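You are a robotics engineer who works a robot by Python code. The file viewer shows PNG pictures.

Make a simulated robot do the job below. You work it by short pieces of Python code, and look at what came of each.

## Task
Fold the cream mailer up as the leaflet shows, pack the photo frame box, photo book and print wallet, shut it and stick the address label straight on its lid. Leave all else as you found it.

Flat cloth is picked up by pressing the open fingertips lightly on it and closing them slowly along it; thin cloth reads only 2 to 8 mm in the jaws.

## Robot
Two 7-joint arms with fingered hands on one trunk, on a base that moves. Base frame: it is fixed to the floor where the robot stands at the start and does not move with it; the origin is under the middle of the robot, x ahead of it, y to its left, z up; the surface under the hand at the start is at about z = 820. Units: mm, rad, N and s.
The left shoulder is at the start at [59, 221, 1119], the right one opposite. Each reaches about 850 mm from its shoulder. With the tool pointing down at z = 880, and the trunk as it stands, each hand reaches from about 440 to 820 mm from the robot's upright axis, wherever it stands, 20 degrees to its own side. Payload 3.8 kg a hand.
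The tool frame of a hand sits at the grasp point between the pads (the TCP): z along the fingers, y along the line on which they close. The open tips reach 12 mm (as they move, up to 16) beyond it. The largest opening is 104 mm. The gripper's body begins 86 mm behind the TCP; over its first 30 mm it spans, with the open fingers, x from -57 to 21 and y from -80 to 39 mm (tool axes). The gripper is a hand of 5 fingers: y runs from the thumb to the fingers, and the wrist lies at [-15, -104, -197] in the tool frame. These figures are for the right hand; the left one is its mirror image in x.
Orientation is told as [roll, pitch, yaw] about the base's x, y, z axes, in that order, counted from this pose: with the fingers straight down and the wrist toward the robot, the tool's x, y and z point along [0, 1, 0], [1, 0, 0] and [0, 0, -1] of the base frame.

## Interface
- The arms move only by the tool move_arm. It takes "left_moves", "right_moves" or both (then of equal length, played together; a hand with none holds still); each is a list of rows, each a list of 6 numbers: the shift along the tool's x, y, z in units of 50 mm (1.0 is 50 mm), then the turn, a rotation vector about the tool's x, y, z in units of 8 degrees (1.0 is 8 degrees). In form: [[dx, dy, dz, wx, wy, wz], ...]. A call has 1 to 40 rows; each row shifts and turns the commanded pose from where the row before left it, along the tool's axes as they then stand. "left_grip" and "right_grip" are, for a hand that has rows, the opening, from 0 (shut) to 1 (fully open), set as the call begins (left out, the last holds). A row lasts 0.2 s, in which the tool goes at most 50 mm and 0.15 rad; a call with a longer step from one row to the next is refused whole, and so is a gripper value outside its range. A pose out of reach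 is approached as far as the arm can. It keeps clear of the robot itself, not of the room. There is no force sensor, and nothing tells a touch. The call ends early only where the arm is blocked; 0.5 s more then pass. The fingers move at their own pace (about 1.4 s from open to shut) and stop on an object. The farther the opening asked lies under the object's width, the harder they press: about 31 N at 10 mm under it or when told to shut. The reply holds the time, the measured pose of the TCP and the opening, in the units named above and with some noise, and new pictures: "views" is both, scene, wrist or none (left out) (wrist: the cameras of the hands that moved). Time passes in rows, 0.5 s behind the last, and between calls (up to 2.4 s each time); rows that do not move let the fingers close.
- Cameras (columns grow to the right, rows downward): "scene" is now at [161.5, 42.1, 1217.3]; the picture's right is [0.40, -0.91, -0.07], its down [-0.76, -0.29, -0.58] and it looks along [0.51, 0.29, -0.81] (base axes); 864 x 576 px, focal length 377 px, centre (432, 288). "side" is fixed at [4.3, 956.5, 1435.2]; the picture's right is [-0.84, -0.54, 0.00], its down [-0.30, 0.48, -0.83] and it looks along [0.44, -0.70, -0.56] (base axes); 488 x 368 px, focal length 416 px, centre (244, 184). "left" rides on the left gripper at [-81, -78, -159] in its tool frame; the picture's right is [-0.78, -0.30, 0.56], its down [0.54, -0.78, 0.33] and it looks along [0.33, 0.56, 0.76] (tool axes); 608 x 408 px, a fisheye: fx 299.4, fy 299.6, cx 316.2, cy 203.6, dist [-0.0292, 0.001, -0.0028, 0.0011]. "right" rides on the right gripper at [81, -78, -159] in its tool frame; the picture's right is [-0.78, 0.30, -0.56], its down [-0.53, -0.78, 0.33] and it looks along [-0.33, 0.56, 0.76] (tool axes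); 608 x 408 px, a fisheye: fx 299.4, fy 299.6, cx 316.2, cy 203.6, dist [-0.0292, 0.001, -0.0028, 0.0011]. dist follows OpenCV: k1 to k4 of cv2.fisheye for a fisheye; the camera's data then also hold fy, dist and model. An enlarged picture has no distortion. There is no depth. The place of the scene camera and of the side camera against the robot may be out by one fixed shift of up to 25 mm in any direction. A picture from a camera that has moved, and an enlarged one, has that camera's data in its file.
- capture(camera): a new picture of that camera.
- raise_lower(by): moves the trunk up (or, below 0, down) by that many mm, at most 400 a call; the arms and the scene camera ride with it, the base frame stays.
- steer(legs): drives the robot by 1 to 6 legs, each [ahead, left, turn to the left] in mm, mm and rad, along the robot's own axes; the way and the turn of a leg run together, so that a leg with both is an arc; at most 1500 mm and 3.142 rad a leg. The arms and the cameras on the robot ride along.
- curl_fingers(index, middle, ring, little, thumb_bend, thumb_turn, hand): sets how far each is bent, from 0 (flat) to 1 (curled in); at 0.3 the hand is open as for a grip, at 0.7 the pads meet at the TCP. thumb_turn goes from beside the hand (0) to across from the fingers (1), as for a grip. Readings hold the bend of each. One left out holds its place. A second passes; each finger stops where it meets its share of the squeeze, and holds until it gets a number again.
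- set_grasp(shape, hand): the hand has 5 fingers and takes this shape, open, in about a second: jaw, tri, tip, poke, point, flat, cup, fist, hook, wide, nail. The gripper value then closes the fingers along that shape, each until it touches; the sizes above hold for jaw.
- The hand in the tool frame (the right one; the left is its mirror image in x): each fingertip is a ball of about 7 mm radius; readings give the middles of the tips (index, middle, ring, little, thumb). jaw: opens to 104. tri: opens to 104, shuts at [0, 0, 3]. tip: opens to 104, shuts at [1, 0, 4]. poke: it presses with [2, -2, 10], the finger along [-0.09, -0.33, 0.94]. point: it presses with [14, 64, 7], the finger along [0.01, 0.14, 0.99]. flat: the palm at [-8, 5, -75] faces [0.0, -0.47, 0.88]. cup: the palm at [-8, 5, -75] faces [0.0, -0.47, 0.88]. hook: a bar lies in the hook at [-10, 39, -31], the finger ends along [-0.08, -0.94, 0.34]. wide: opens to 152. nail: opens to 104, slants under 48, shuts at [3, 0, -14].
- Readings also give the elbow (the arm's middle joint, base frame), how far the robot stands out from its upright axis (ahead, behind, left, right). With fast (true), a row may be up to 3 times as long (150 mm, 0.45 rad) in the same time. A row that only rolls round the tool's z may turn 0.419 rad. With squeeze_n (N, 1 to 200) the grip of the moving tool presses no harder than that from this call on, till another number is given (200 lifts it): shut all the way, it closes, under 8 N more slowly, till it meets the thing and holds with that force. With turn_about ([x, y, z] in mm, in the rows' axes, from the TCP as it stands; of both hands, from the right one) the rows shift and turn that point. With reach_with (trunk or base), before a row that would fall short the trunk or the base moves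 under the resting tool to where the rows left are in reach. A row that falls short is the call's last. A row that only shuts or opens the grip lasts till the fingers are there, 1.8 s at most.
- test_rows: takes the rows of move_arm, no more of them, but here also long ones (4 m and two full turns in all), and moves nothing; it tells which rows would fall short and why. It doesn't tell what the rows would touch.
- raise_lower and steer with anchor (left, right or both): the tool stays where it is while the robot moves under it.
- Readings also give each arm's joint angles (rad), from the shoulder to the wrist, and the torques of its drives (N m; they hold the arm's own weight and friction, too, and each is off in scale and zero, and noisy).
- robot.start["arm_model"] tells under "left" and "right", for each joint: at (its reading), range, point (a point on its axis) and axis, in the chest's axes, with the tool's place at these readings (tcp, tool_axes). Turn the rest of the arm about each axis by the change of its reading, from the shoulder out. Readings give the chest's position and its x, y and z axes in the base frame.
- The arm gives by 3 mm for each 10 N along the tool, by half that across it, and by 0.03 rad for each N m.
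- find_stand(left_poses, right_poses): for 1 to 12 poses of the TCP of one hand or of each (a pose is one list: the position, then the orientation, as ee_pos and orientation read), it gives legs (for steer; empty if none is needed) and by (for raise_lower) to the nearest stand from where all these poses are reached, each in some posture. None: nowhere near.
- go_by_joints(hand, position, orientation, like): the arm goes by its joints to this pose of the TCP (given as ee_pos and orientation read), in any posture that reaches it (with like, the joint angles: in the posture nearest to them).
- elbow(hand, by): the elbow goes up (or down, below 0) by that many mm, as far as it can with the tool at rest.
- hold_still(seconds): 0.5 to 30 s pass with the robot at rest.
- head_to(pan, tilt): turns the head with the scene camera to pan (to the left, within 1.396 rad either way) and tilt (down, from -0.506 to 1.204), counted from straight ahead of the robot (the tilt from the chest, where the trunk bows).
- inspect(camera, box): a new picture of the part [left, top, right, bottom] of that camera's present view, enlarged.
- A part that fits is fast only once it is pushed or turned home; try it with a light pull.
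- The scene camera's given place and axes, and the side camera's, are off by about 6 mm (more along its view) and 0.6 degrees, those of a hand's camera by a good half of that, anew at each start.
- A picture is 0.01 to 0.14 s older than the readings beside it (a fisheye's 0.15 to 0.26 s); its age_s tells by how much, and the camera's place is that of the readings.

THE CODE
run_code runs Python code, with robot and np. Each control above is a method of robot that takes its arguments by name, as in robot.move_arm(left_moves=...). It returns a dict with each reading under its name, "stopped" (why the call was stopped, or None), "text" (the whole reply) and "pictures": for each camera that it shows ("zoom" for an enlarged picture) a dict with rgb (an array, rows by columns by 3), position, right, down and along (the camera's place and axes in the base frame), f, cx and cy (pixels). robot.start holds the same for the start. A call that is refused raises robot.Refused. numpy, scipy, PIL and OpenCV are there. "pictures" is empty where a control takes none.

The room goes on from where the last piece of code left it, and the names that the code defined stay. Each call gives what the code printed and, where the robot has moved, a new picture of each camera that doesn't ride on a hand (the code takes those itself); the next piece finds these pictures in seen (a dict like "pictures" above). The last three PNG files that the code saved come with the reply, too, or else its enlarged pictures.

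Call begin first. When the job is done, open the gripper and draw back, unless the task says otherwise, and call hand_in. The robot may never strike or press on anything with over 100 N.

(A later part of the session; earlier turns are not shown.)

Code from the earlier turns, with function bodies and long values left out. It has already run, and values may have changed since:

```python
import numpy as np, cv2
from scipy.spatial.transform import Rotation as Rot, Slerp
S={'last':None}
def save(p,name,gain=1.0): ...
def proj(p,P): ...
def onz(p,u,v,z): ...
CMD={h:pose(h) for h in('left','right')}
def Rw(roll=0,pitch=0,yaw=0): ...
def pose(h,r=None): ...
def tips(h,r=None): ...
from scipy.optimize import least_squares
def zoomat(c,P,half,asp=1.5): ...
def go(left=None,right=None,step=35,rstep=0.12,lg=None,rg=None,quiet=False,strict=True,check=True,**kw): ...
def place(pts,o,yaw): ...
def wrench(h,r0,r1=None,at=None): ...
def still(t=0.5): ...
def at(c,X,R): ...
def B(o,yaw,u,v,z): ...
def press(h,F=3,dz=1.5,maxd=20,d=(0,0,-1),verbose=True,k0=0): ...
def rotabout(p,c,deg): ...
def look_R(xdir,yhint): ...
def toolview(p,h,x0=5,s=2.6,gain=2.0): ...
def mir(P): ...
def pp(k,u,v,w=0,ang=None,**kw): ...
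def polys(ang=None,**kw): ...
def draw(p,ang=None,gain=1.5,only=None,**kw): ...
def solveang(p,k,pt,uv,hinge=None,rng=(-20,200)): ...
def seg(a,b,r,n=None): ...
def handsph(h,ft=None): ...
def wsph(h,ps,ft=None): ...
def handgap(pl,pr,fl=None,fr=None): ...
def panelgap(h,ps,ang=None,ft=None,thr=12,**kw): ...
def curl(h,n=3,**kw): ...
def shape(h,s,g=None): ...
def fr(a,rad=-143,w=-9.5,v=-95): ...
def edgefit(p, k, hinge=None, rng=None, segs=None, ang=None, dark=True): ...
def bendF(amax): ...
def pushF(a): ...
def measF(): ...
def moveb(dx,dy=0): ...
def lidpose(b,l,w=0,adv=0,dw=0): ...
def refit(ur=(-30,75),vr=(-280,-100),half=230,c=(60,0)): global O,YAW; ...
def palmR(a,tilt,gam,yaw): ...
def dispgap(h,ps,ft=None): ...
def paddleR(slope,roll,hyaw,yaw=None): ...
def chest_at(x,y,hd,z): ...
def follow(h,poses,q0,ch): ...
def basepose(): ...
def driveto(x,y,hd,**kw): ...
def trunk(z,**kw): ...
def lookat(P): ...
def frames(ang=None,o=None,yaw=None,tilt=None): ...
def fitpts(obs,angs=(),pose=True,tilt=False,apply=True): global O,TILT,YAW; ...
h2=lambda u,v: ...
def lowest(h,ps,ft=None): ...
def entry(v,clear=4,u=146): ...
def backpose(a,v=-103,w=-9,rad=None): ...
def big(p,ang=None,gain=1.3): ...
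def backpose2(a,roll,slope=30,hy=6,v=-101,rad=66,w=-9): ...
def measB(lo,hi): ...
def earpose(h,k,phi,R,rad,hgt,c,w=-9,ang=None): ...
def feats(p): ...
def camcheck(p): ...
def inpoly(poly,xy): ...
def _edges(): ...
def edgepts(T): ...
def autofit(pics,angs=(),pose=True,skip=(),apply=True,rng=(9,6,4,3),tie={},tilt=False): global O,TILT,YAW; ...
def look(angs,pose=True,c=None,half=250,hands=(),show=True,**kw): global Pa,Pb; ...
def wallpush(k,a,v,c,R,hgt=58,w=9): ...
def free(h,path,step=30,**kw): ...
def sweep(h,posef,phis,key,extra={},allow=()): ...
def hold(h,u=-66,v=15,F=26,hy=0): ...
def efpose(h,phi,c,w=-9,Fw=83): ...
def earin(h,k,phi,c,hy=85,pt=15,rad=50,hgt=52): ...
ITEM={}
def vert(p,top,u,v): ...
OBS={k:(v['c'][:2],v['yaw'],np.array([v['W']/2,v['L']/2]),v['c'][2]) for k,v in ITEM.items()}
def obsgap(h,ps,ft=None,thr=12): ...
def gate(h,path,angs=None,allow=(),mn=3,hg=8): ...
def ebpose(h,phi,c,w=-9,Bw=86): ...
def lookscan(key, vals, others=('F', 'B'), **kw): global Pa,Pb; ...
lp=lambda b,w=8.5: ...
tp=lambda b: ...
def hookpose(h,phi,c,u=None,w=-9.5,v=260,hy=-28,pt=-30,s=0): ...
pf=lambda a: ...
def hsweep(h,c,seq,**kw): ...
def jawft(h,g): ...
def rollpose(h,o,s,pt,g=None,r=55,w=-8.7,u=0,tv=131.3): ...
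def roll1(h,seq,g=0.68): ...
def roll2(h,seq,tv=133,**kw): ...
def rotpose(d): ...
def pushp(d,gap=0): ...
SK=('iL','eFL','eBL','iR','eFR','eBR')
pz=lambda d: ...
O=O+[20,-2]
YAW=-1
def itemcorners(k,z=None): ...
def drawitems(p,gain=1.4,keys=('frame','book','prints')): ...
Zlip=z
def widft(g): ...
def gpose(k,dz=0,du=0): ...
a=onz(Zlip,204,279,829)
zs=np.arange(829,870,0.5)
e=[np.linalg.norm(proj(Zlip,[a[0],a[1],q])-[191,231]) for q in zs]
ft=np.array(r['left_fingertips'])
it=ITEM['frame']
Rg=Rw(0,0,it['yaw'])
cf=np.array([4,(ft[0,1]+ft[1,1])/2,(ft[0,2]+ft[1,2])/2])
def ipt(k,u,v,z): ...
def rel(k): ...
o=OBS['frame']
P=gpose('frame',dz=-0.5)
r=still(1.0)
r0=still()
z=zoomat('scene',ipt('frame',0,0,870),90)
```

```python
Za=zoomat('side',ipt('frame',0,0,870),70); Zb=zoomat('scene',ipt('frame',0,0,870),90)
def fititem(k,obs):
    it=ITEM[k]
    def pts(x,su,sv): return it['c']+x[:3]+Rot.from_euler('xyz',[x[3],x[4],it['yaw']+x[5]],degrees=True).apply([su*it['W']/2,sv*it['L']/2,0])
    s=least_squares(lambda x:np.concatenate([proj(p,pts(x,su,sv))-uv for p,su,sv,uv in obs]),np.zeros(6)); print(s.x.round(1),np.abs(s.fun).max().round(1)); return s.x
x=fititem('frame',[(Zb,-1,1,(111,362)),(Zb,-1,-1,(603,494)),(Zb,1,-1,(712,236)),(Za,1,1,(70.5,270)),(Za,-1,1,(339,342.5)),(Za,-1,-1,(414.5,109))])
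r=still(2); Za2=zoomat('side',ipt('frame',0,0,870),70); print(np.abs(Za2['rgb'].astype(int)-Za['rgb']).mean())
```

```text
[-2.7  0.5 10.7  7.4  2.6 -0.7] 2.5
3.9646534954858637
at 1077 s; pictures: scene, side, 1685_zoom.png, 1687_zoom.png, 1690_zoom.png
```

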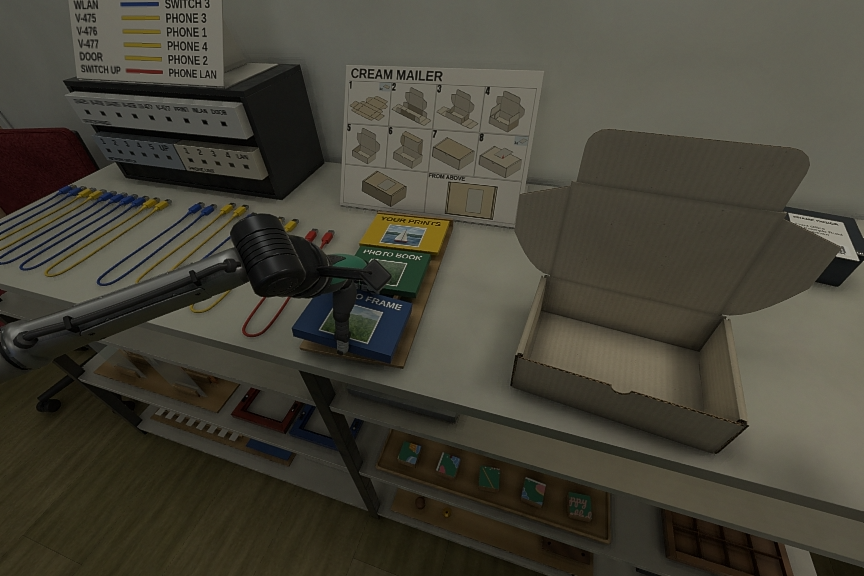

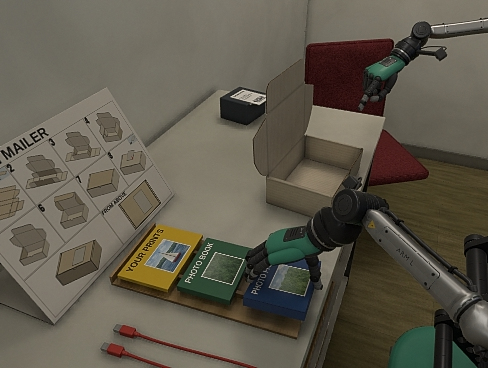

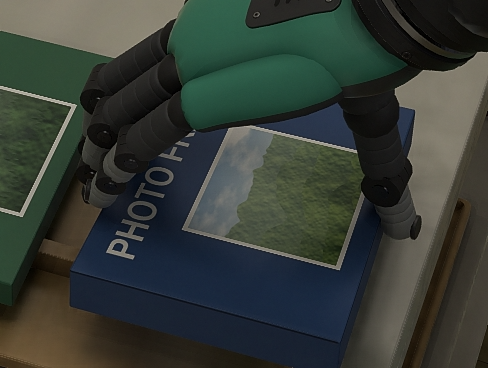

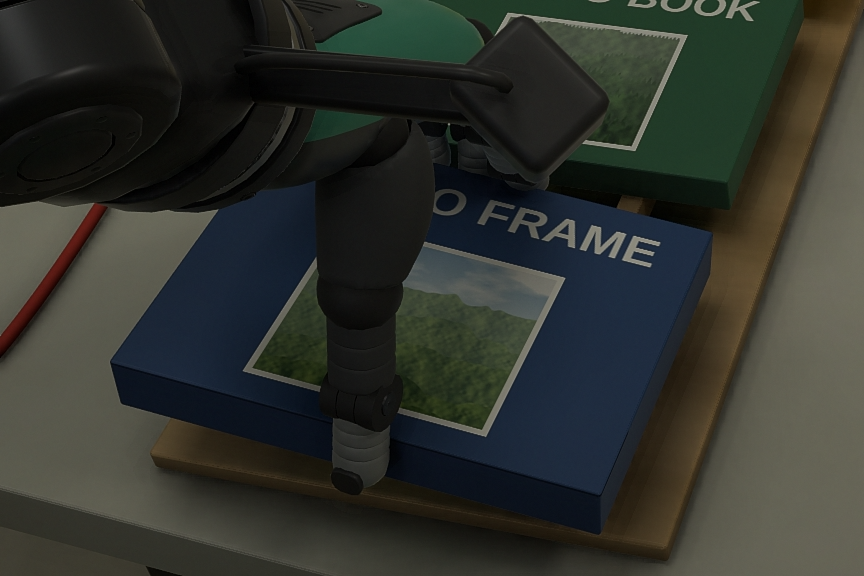

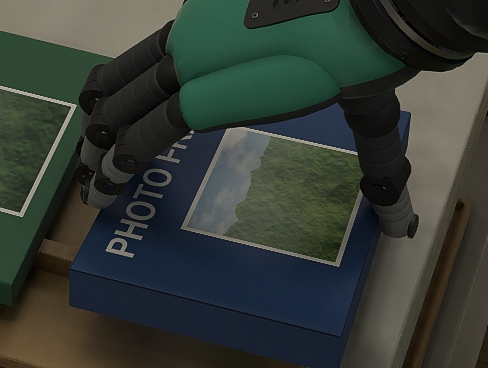

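```python
go(left=(P[0]+[0,0,5],P[1]),step=3)
go(left=[CMD['left']]*5,lg=0.8); 
def gpose(k,dz=0,du=0,cx=7):
    it=ITEM[k]; R=Rw(0,0,it['yaw']); c=it['c'].copy(); c[2]+=-it['t']/2+dz; c[:2]+=place((du,0),(0,0),it['yaw'])
    return at([cx,0,1.5],c,R)
P=gpose('frame',dz=-5.5,du=-1); go(left=P,step=3); print(rel('frame'))
z=zoomat('side',ipt('frame',0,0,860),70); save(cv2.resize(drawitems(z),None,fx=2,fy=2,interpolation=cv2.INTER_CUBIC),'c.png')
go(left=[P]*6,lg=0.55,squeeze_n=200); r=still(1.0); print(r['left_width'],rel('frame'))
r0=still(); go(left=(P[0]+[0,0,20],P[1]),step=4); print(wrench('left',r0),rel('frame'))
Za=zoomat('side',ipt('frame',0,0,870),70); save(cv2.resize(drawitems(Za),None,fx=2,fy=2,interpolation=cv2.INTER_CUBIC),'a.png')
Zb=zoomat('scene',ipt('frame',0,0,870),90); save(drawitems(Zb),'b.png')
```

```text
left [305.46 434.18 861.  ] err [-0.94  1.8   2.64] [ 0.03 -0.51  0.12] w 99.8
left [305.72 433.32 859.2 ] err [-0.68  0.94  0.84] [ 0.24 -0.1   0.01] w 122.8
left [305.08 430.19 848.1 ] err [-0.52  0.86 -0.26] [0.17 0.01 0.01] w 122.8
[[ 65.3 -11.7 850. ]
 [ 66.    4.8 849.2]
 [ 67.8  20.7 852.7]
 [ 63.5  36.7 873.4]
 [-69.2  -6.1 851.6]]
left [304.36 428.38 852.3 ] err [-1.24 -0.94  3.94] [0.21 0.24 0.01] w 100.9
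100.8 [[ 58.3 -13.7 849.6]
 [ 57.2   3.8 848.8]
 [ 56.2  18.9 852.2]
 [ 50.5  35.1 868.9]
 [-63.2  -7.5 851.4]]
left [305.88 429.54 868.  ] err [ 0.28  0.22 -0.36] [ 0.06 -0.11  0.01] w 100.8
[ 2.21  0.5  -4.69] [[ 59.7 -13.  868.1]
 [ 58.7   5.  864.9]
 [ 57.7  20.1 868.2]
 [ 52.   36.3 884.8]
 [-61.   -6.3 866.4]]
at 1086 s; pictures: scene, side, c.png, a.png, b.png
```

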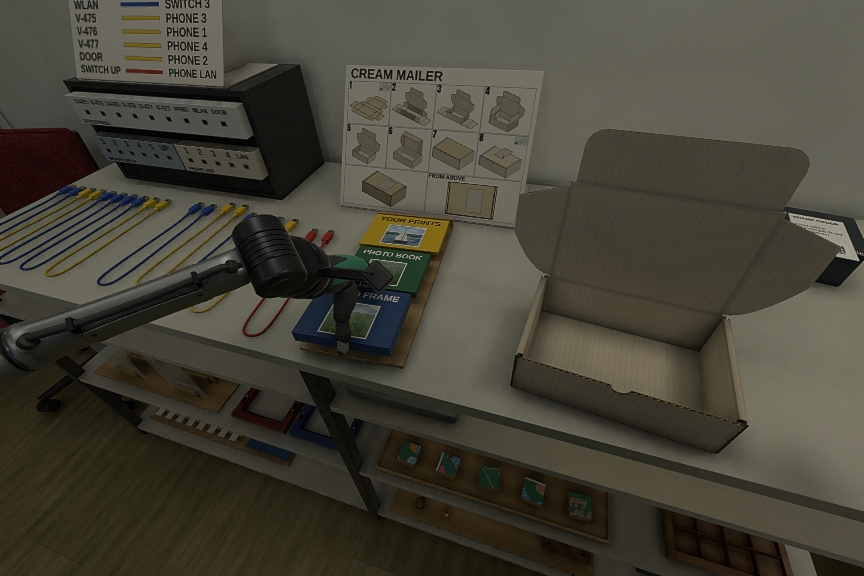

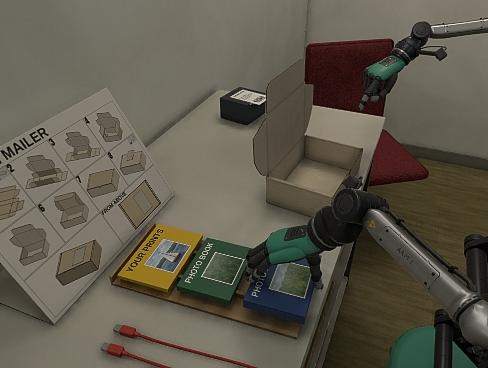

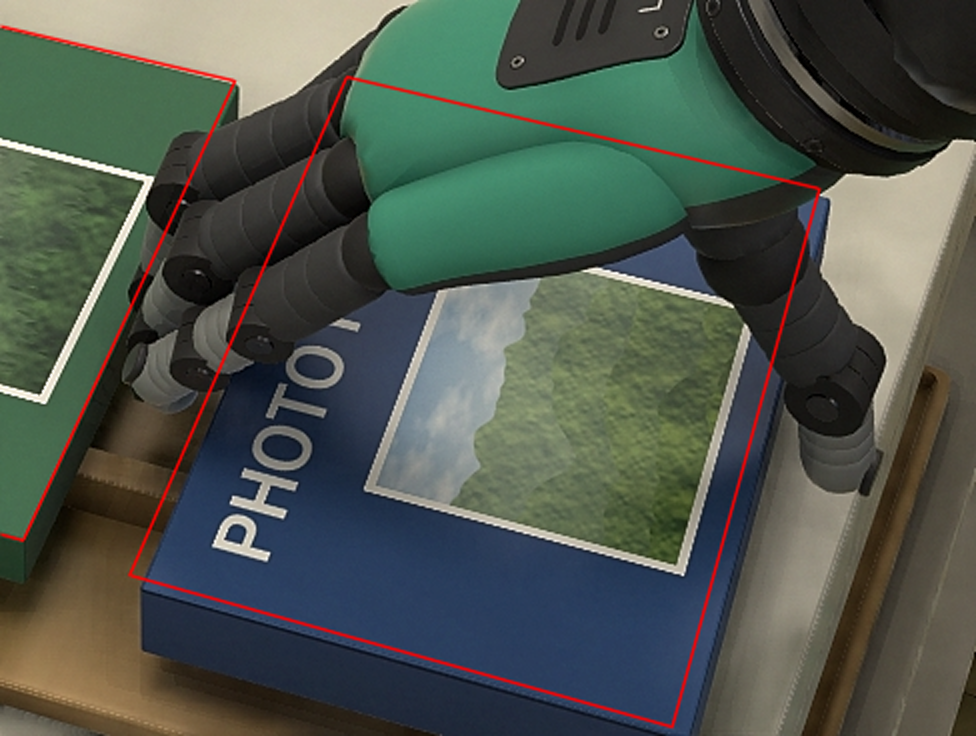

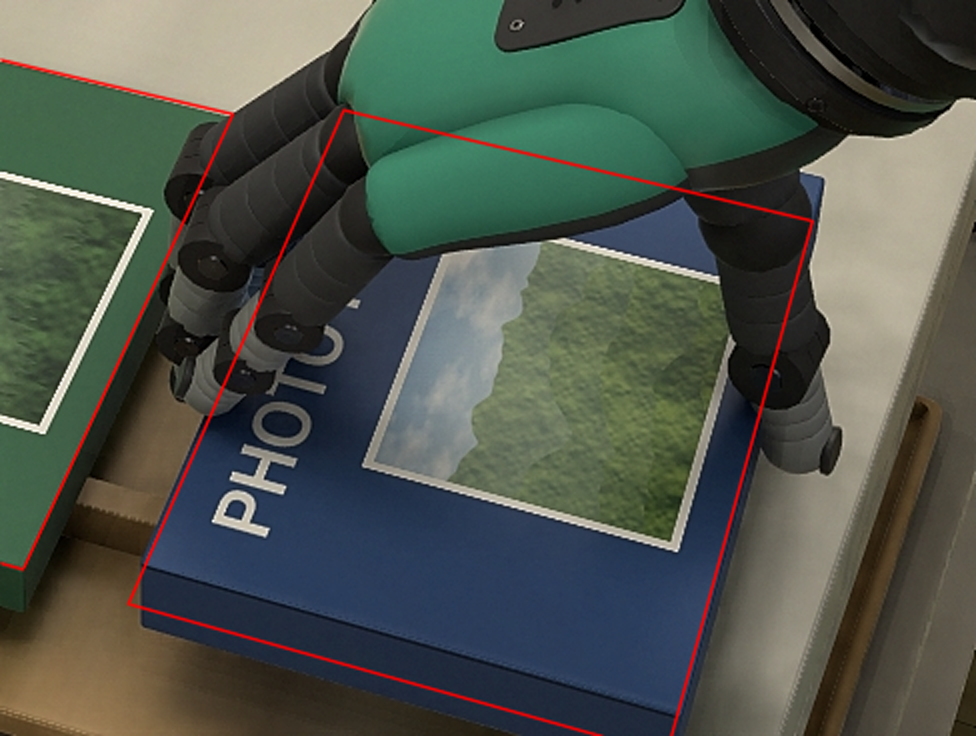

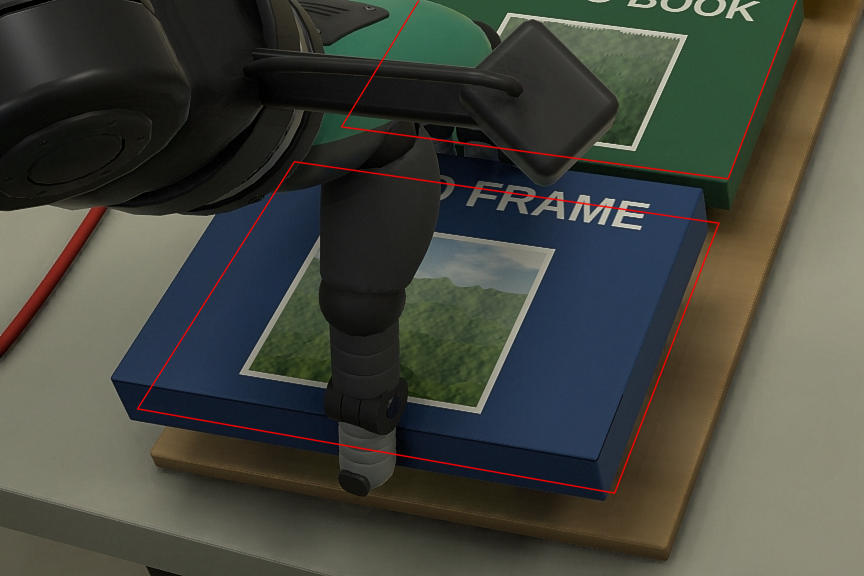

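```python
x=fititem('frame',[(Zb,-1,1,(112,379)),(Zb,-1,-1,(598,461)),(Zb,1,-1,(703,189)),(Za,1,1,(71,283)),(Za,-1,1,(338.5,357.5)),(Za,-1,-1,(411.5,88.5))])
p,R=pose('left'); cI=R.T@(ITEM['frame']['c']+x[:3]-p); print('top centre in tool',cI)
P=CMD['left']; go(left=(P[0]+[0,0,75],P[1]),step=8)
look(('B','F'),skip=SK,show=False)
Rb=Rw(0,0,YAW)
def over(u,v,z): return (B(O,YAW,u,v,z),Rb)
for q in(over(-25,150,943),over(-10,0,943),over(-1,-7,943),over(-1,-7,880),over(-1,-7,832)): print(panelgap('left',q,thr=14),round(handgap(q,pose('right'))))
go(left=[over(-25,200,943),over(-15,-7,943),over(-2,-7,940)],step=12); print(S['last']['left_fingertips'])
look(('B','F'),skip=SK)
```

```text
[-2.   2.6 15.9 -0.2 -0.1  0.3] 3.9
top centre in tool [ 9.51 -1.14 -8.97]
left [306.58 428.91 944.3 ] err [ 0.99 -0.41  0.94] [ 0.06 -0.11  0.01] w 99.6
O [342.72  63.  ] yaw -5.6 {'B': 86.8, 'F': 88.0}  n 232 med 0.28
{} 287
{} 154
{'lid': (13.4, [11, 65, -11])} 146
{'F': (9.1, [0, -61, 2]), 'B': (9.3, [11, 65, -11]), 'lid': (9.7, [11, 65, -11])} 117
{'base': (-4.0, [11, 59, 4]), 'F': (7.4, [0, -61, 2]), 'B': (6.6, [11, 65, -11]), 'table': -0.7} 106
left [341.13  57.41 940.1 ] err [1.09 1.19 0.1 ] [ 0.    0.   -0.05] w 99.5
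[[-5.9, 60.3, 2.0], [11.4, 59.0, 4.5], [26.9, 58.4, -0.1], [43.1, 52.7, -16.7], [0.5, -60.8, 1.9]]
O [343.45  62.66] yaw -5.7 {'B': 87.1, 'F': 87.6}  n 240 med 0.27
at 1096 s; pictures: scene, side, a.png, b.png
```

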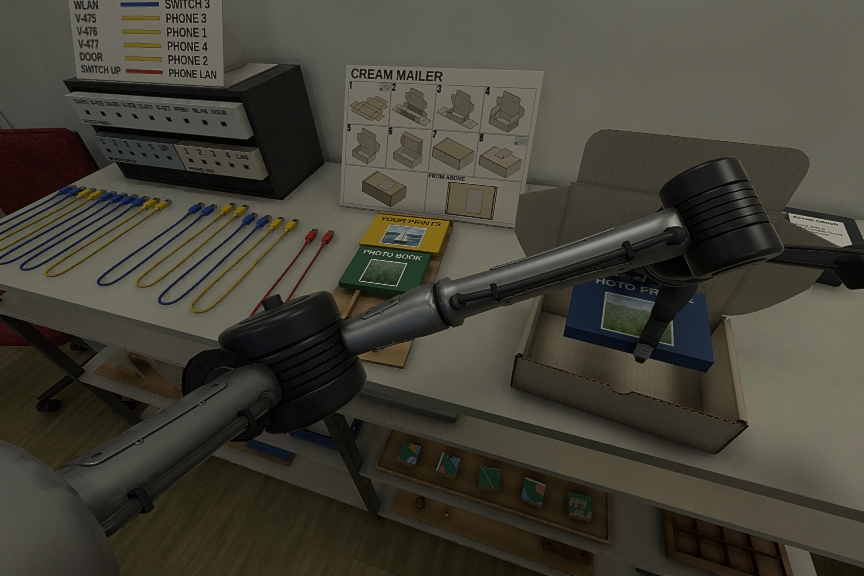

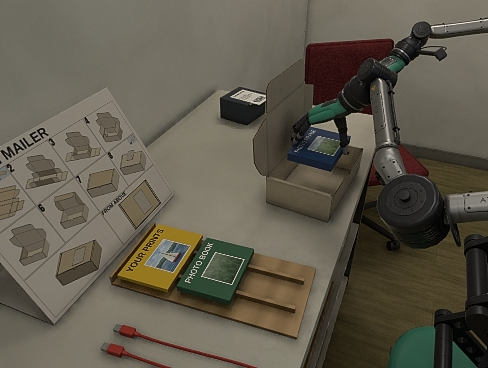

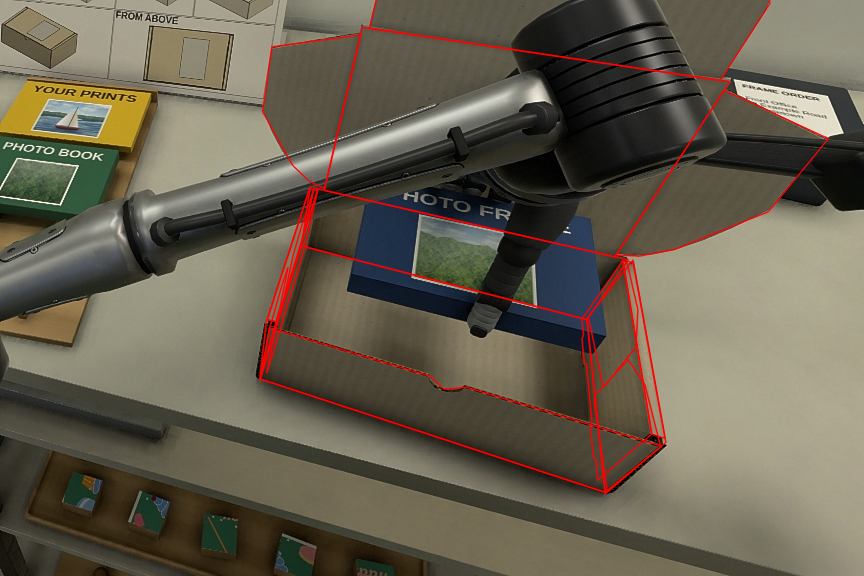

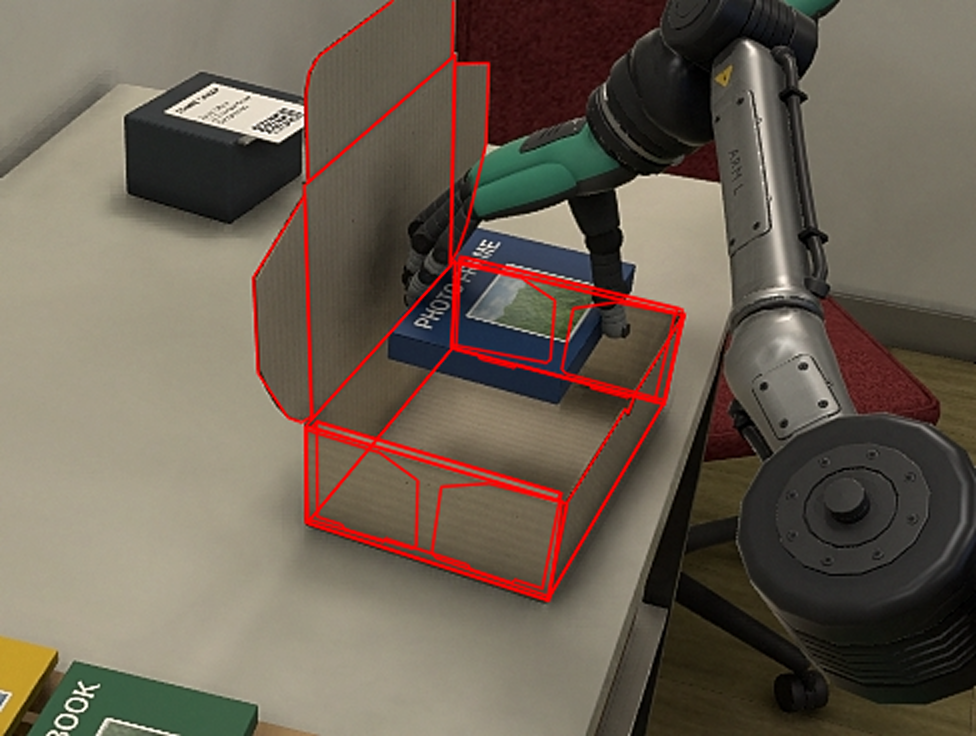

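```python
go(left=[over(-1.5,-9,900),over(-1.5,-9,843)],step=9)
press('left',4,dz=1.5,maxd=12)
pz=pose('left')[0][2]; P=over(-1.5,-9,pz+0.5)
go(left=[P]*4,lg=0.74); r=still(0.6); print(r['left_width'],panelgap('left',pose('left'),thr=10))
go(left=[over(-1.5,-9,870),over(-2,-9,935),over(-20,60,945),over(-30,220,945)],step=14)
look(('B','F'),skip=SK)
```

```text
left [339.47  53.03 842.9 ] err [-1.59 -0.82 -0.1 ] [-0.01 -0.11 -0.05] w 99.5
left 1.5 tip [401.44  42.41 841.62] F [-0.55  0.86  0.98]
left 3.0 tip [401.51  40.47 838.92] F [-0.18  0.77  0.13]
left 4.5 tip [401.01  41.67 838.84] F [-0.69  0.54  0.92]
left 6.0 tip [401.25  41.93 835.82] F [-0.21  0.64  0.45]
left 7.5 tip [400.93  40.67 835.52] F [ 1.11  0.04 -0.85]
left 9.0 tip [401.51  41.69 833.82] F [-0.45  0.08  1.91]
left 10.5 tip [401.59  41.57 833.4 ] F [-2.03  1.29  4.34]
left [340.65  54.05 836.5 ] err [-0.4   0.19  0.6 ] [0.   0.   0.06] w 117.0
114.4 {'base': (4.2, [11, 64, 1]), 'F': (3.6, [0, -64, -2]), 'B': (2.7, [11, 70, -15]), 'table': 7.5}
left [336.71 284.64 946.1 ] err [1.11 0.08 1.1 ] [0.   0.   0.06] w 113.2
O [343.12  62.81] yaw -5.6 {'B': 87.0, 'F': 87.6}  n 219 med 0.28
at 1110 s; pictures: scene, side, a.png, b.png
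```

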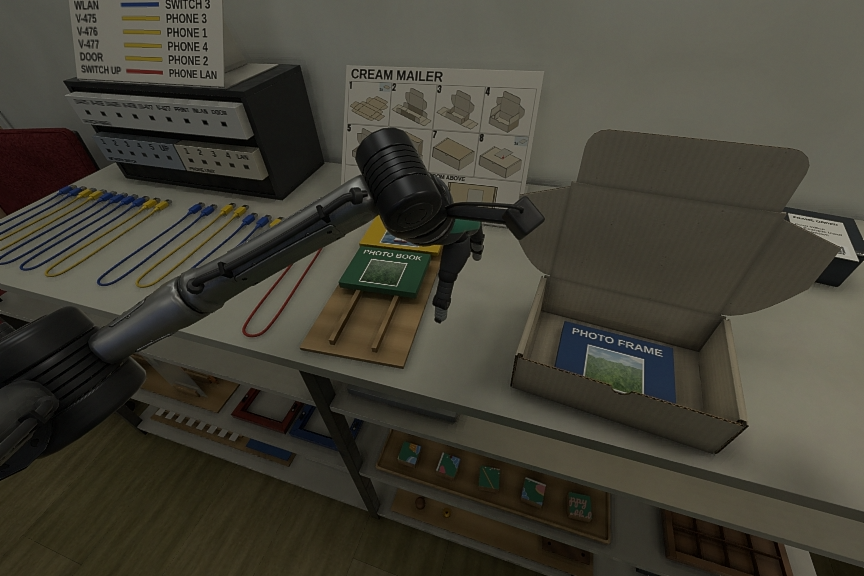

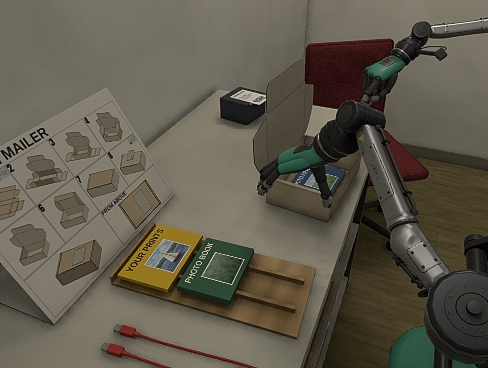

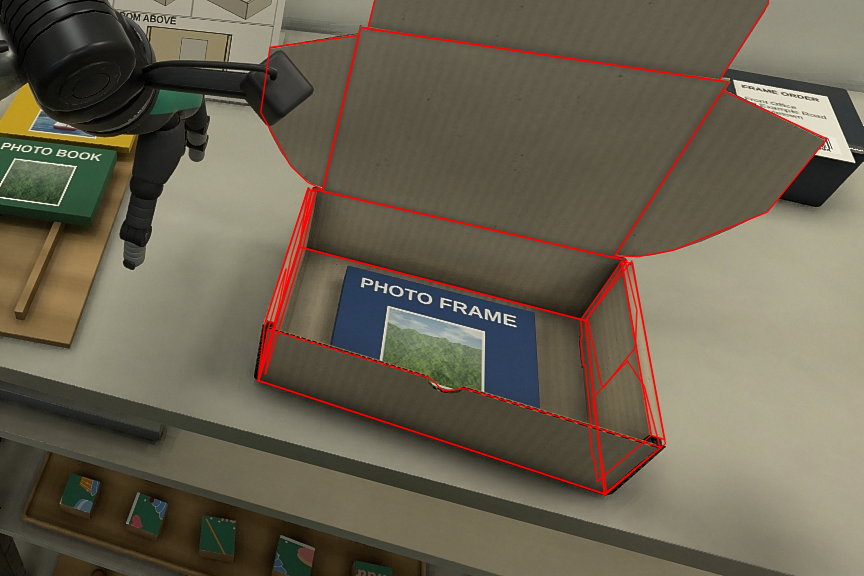

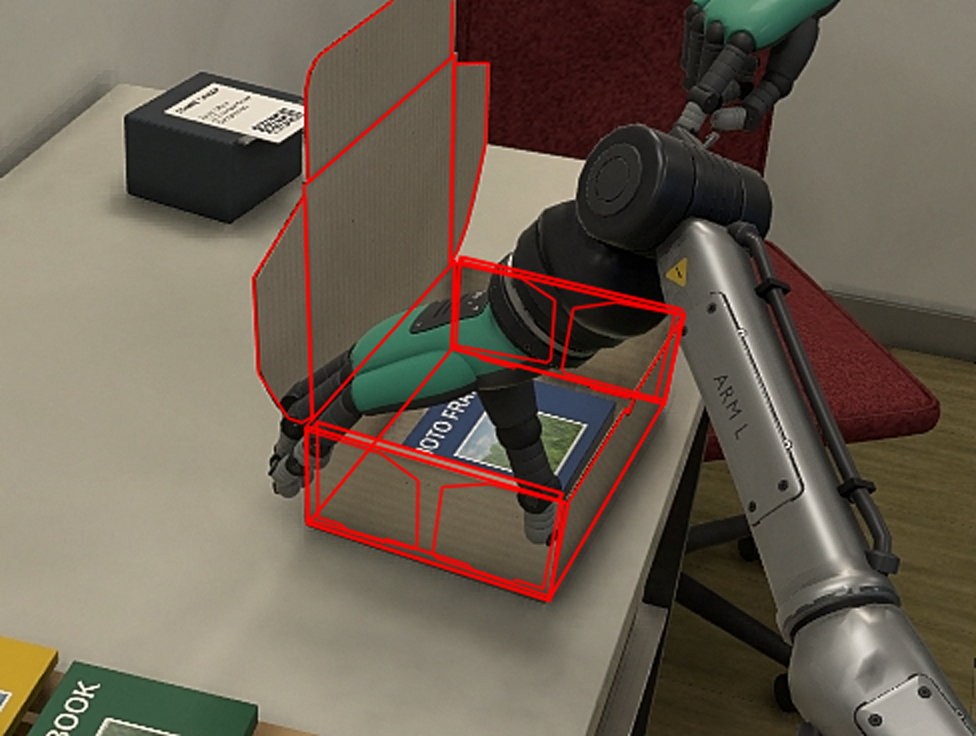

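```python
del OBS['frame']
k='book'; it=ITEM[k]; Rg=Rw(0,0,it['yaw'])
free('left',[(np.array([360,420,940.]),Rg)])
go(left=[CMD['left']]*3,lg=0.78,quiet=True); r=still(0.6); ft=np.array(r['left_fingertips']); print(ft)
cf=np.array([7,(ft[0,1]+ft[1,1])/2,(ft[0,2]+ft[1,2])/2])
P=at(cf,ipt(k,51.1+8,0,870),Rg); free('left',[(P[0]+[0,0,40],Rg),P],step=20); print(rel(k)[[0,1,2,4]])
r0=still(); go(left=at(cf,ipt(k,51.1+8,0,852),Rg),step=4); print(wrench('left',r0),rel(k)[[0,1,2,4]])
go(left=at(cf,ipt(k,51.1+2,0,851),Rg),step=3); print(wrench('left',r0),rel(k)[[0,1,2,4]])
it['c'][:2]+=place((-7,0),(0,0),it['yaw']); o=OBS[k]; OBS[k]=(it['c'][:2].copy(),)+o[1:]
P=gpose(k,dz=-3); go(left=P,step=3); print(rel(k))
z=zoomat('side',ipt(k,0,0,860),70); save(cv2.resize(drawitems(z,keys=('book','prints')),None,fx=2,fy=2,interpolation=cv2.INTER_CUBIC),'c.png')
go(left=[P]*6,lg=0.52,squeeze_n=200); r=still(1.0); print(r['left_width'],rel(k))
r0=still(); go(left=(P[0]+[0,0,20],P[1]),step=4); print(wrench('left',r0),rel(k))
Za=zoomat('side',ipt(k,0,0,870),70); save(cv2.resize(drawitems(Za,keys=('book','prints')),None,fx=2,fy=2,interpolation=cv2.INTER_CUBIC),'a.png')
Zb=zoomat('scene',ipt(k,0,0,870),90); save(drawitems(Zb,keys=('book','prints')),'b.png')
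```

```text
left [361.16 420.56 941.2 ] err [1.16 0.56 1.2 ] [-0.06  0.05 -0.19] w 113.2
[[ -5.9  66.   -2.6]
 [ 11.2  67.4  -0.1]
 [ 28.7  66.7  -4. ]
 [ 44.1  63.  -23.6]
 [  0.  -66.6  -2.8]]
left [428.29 436.33 870.1 ] err [-0.83 -1.06  1.45] [ 0.05  0.06 -0.19] w 120.1
[[ 57.5 -14.1 872.6]
 [ 58.6   2.5 870.7]
 [ 58.3  20.5 874.1]
 [-75.1  -7.8 873. ]]
left [428.37 435.61 852.  ] err [-0.75 -1.78  1.35] [ 0.06  0.   -0.19] w 119.6
[-0.1  -0.17  1.16] [[ 57.5 -14.8 854.6]
 [ 57.7   1.5 852.3]
 [ 58.3  19.8 856. ]
 [-75.1  -8.5 854.8]]
left [423.67 436.01 850.5 ] err [ 0.54 -0.94  0.85] [ 0.06  0.   -0.19] w 119.7
[-0.93 -0.    1.49] [[ 52.8 -14.1 853.1]
 [ 52.9   2.3 850. ]
 [ 53.7  20.5 854.5]
 [-79.7  -7.8 853.3]]
left [429.32 436.97 848.1 ] err [-0.4  -0.46  0.13] [-0.06  0.05 -0.19] w 119.7
[[ 65.2 -14.1 848.4]
 [ 65.8   2.6 847.7]
 [ 66.4  21.  852. ]
 [ 62.3  36.  870.4]
 [-67.   -7.2 851. ]]
left [430.08 437.85 851.5 ] err [0.36 0.42 3.53] [-0.26  0.44 -0.08] w 100.1
100.1 [[ 58.  -12.7 847.9]
 [ 57.    4.5 847.3]
 [ 57.   20.5 851.1]
 [ 50.2  36.5 865.4]
 [-58.8  -6.7 849.8]]
left [429.15 436.59 869.1 ] err [-0.57 -0.84  1.13] [-0.06  0.05 -0.02] w 100.1
[-0.55  0.13 -2.58] [[ 56.8 -14.5 866. ]
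 [ 56.1   3.5 865.3]
 [ 56.   19.5 869.2]
 [ 49.1  35.4 883.5]
 [-59.9  -6.7 868.6]]
at 1124 s; pictures: scene, side, c.png, a.png, b.png
```

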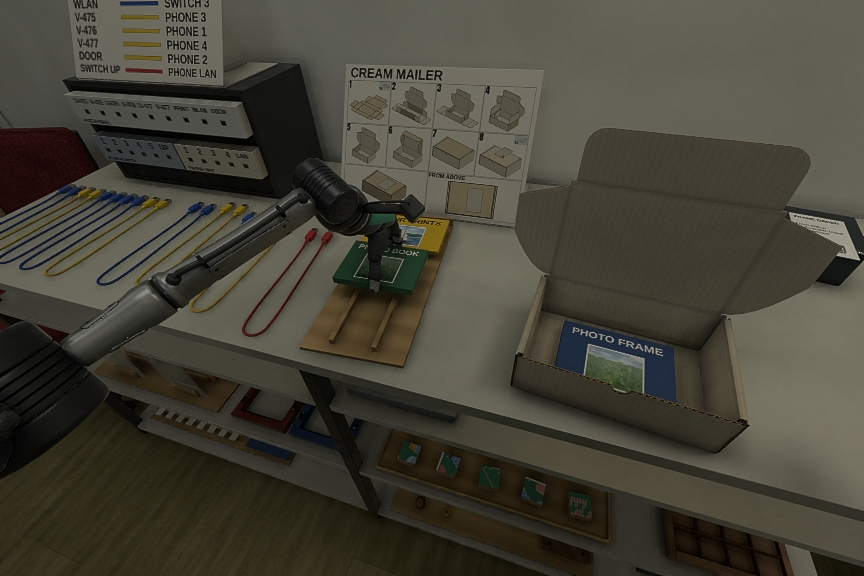

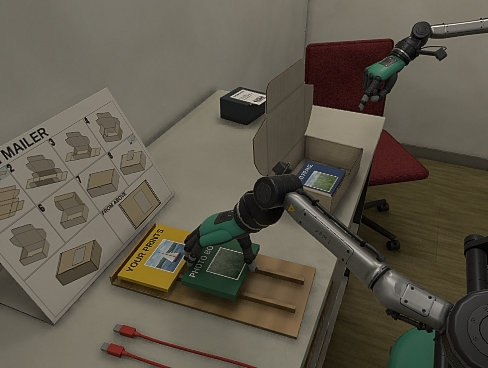

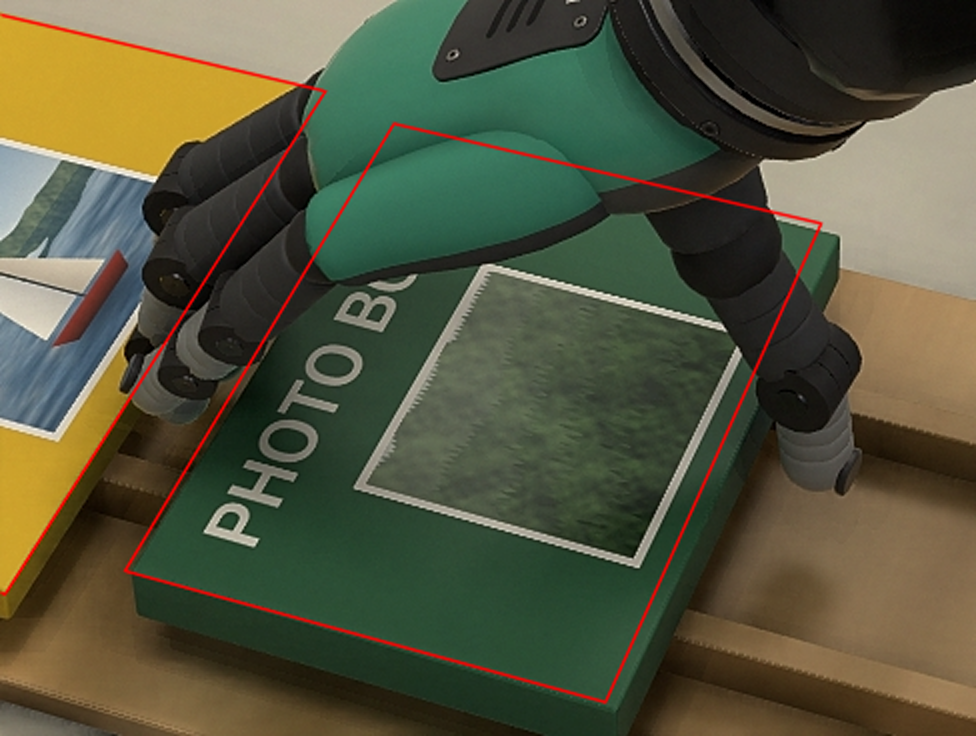

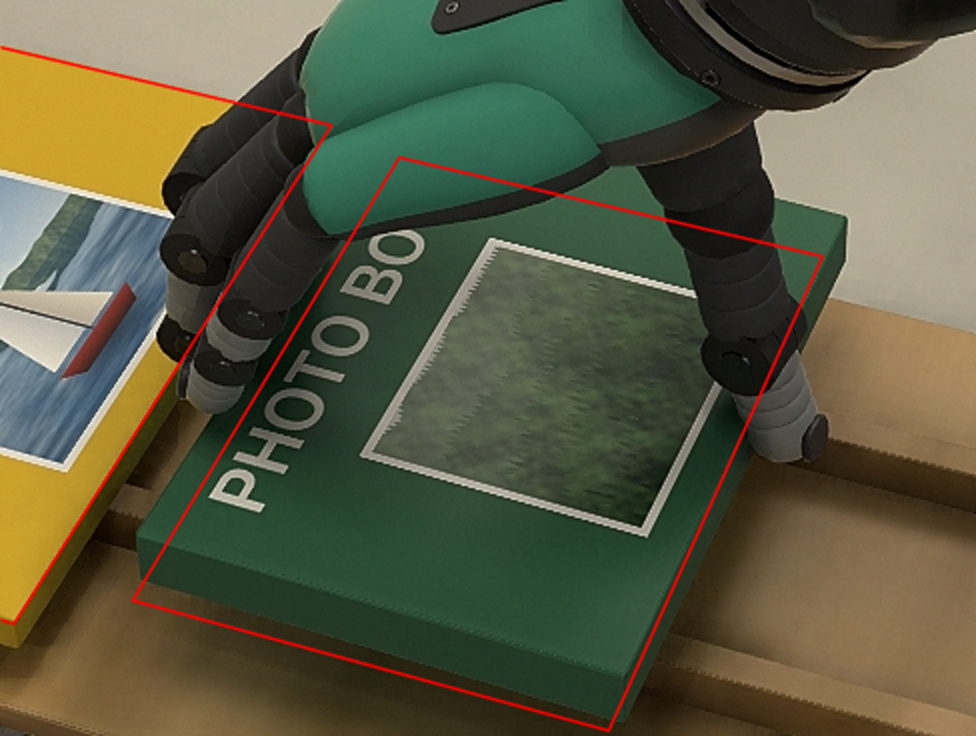

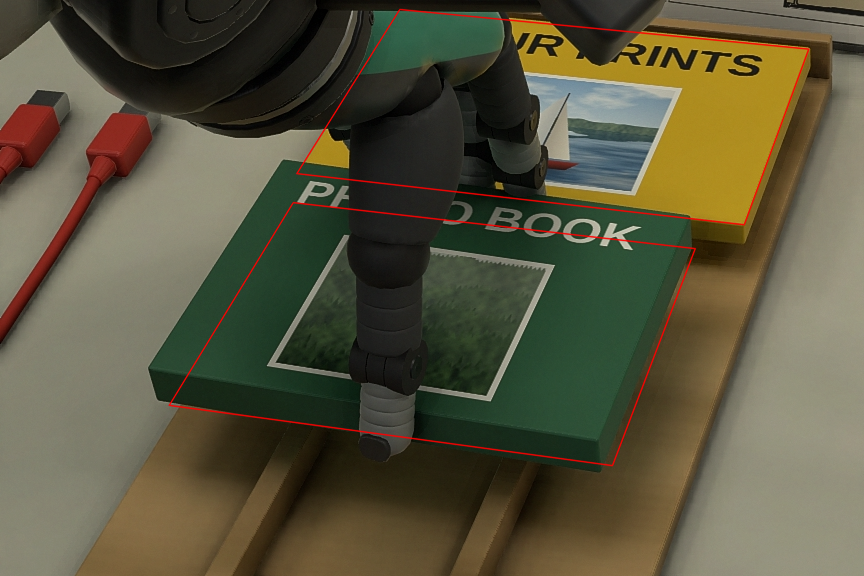

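```python
x=fititem('book',[(Zb,-1,1,(149,368)),(Zb,-1,-1,(598,441)),(Zb,1,-1,(690,216)),(Zb,1,1,(282,160)),(Za,1,1,(68.5,265)),(Za,-1,1,(313,338.5)),(Za,-1,-1,(423.5,108.5))])
p,R=pose('left'); cI=R.T@(ITEM['book']['c']+x[:3]-p); print('top centre in tool',cI)
del OBS['book']
P=CMD['left']; go(left=[(P[0]+[0,0,40],P[1]),(P[0]+[-40,0,75],P[1]),(np.array([335,380,943.]),P[1])],step=10)
free('left',[over(-25,200,943),over(-15,-7,943),over(-1.5,-7,940)],step=12)
go(left=[over(-1,-7,900),over(-1,-7,859)],step=9)
press('left',3.5,dz=1.5,maxd=14)
pz=pose('left')[0][2]; P=over(-1,-7,pz+0.5)
go(left=[P]*4,lg=0.72); r=still(0.6); print(r['left_width'],panelgap('left',pose('left'),thr=10))
go(left=[over(-1,-7,880),over(-2,-7,935),over(-20,60,945),over(-30,220,945)],step=14)
look(('B','F'),skip=SK)
```

```text
[-4.6 -0.2 17.9  1.1 -1.5 -1.1] 2.4
top centre in tool [ 7.93 -4.   -4.73]
left [334.73 381.27 945.  ] err [-0.27  1.27  2.  ] [ 0.   -0.06 -0.02] w 99.8
left [341.99  54.73 942.2 ] err [ 1.04 -1.26  2.2 ] [ 0.18  0.1  -0.28] w 79.3
left [343.68  53.93 860.6 ] err [ 2.24 -2.01  1.6 ] [ 0.17 -0.07 -0.05] w 79.3
left 1.5 tip [390.84  45.43 855.73] F [-0.31  0.24 -0.03]
left 3.0 tip [391.45  43.7  854.73] F [-0.43  0.42  0.17]
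left 4.5 tip [389.6   45.33 853.13] F [-0.69  0.49  0.65]
left 6.0 tip [390.11  44.13 851.23] F [-0.04  0.18  1.43]
left 7.5 tip [390.38  43.84 850.91] F [-0.48 -0.33  3.35]
left 9.0 tip [389.52  44.09 850.06] F [-2.21 -0.65  6.23]
left [341.59  54.19 855.7 ] err [ 0.15 -1.76  2.1 ] [ 0.3   0.09 -0.11] w 108.1
108.5 {'F': (7.6, [-1, -62, 0]), 'B': (5.4, [11, 67, -12]), 'lid': (8.9, [11, 64, -40])}
left [334.91 283.02 945.5 ] err [ 0.06 -1.68  0.5 ] [ 0.29 -0.03 -0.11] w 108.5
O [342.35  62.83] yaw -5.5 {'B': 86.8, 'F': 87.5}  n 213 med 0.25
at 1147 s; pictures: scene, side, a.png, b.png
```

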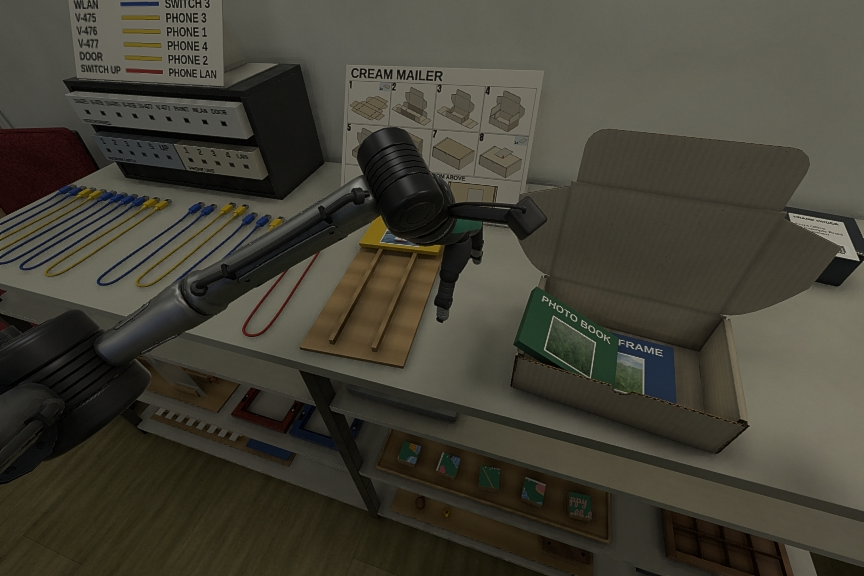

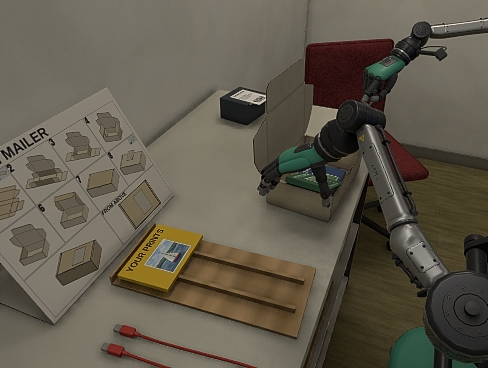

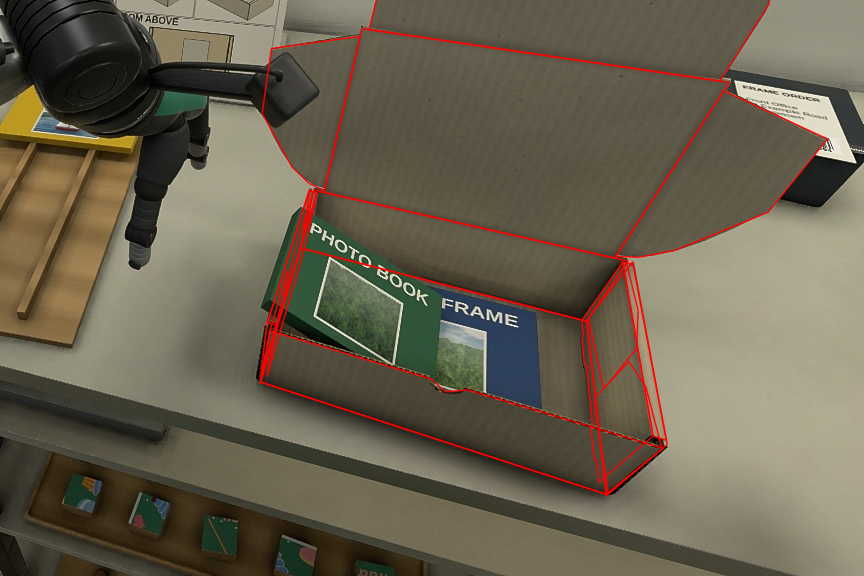

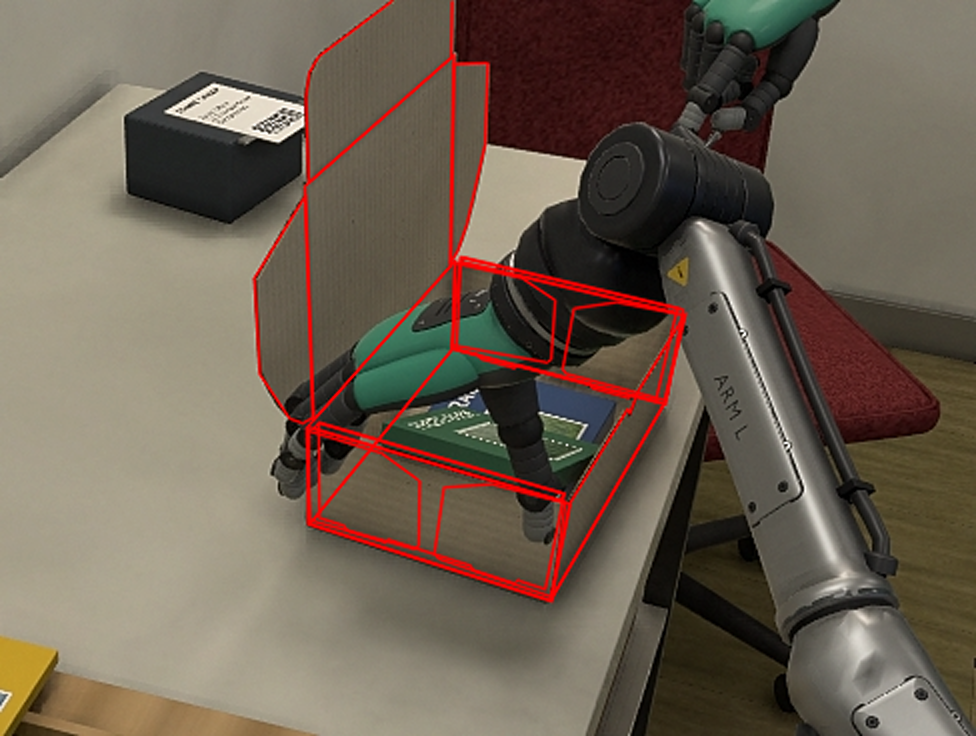

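```python
free('left',[(np.array([330,400,960.]),Rw(0,0,-10))])
lookat(B(O,YAW,0,50,860))
Zb=zoomat('scene',B(O,YAW,0,50,870),90); save(Zb,'b.png',1.7)
Za=zoomat('side',B(O,YAW,0,60,870),80); save(cv2.resize(Za['rgb'],None,fx=2,fy=2,interpolation=cv2.INTER_CUBIC),'a.png',1.5)
Zc=zoomat('left',B(O,YAW,0,80,880),90); save(Zc,'c.png',1.4)
```

```text
left [330.84 398.78 962.8 ] err [ 0.84 -1.22  2.8 ] [-0.04 -0.23 -0.2 ] w 108.5
at 1149 s; pictures: scene, side, b.png, a.png, c.png
```

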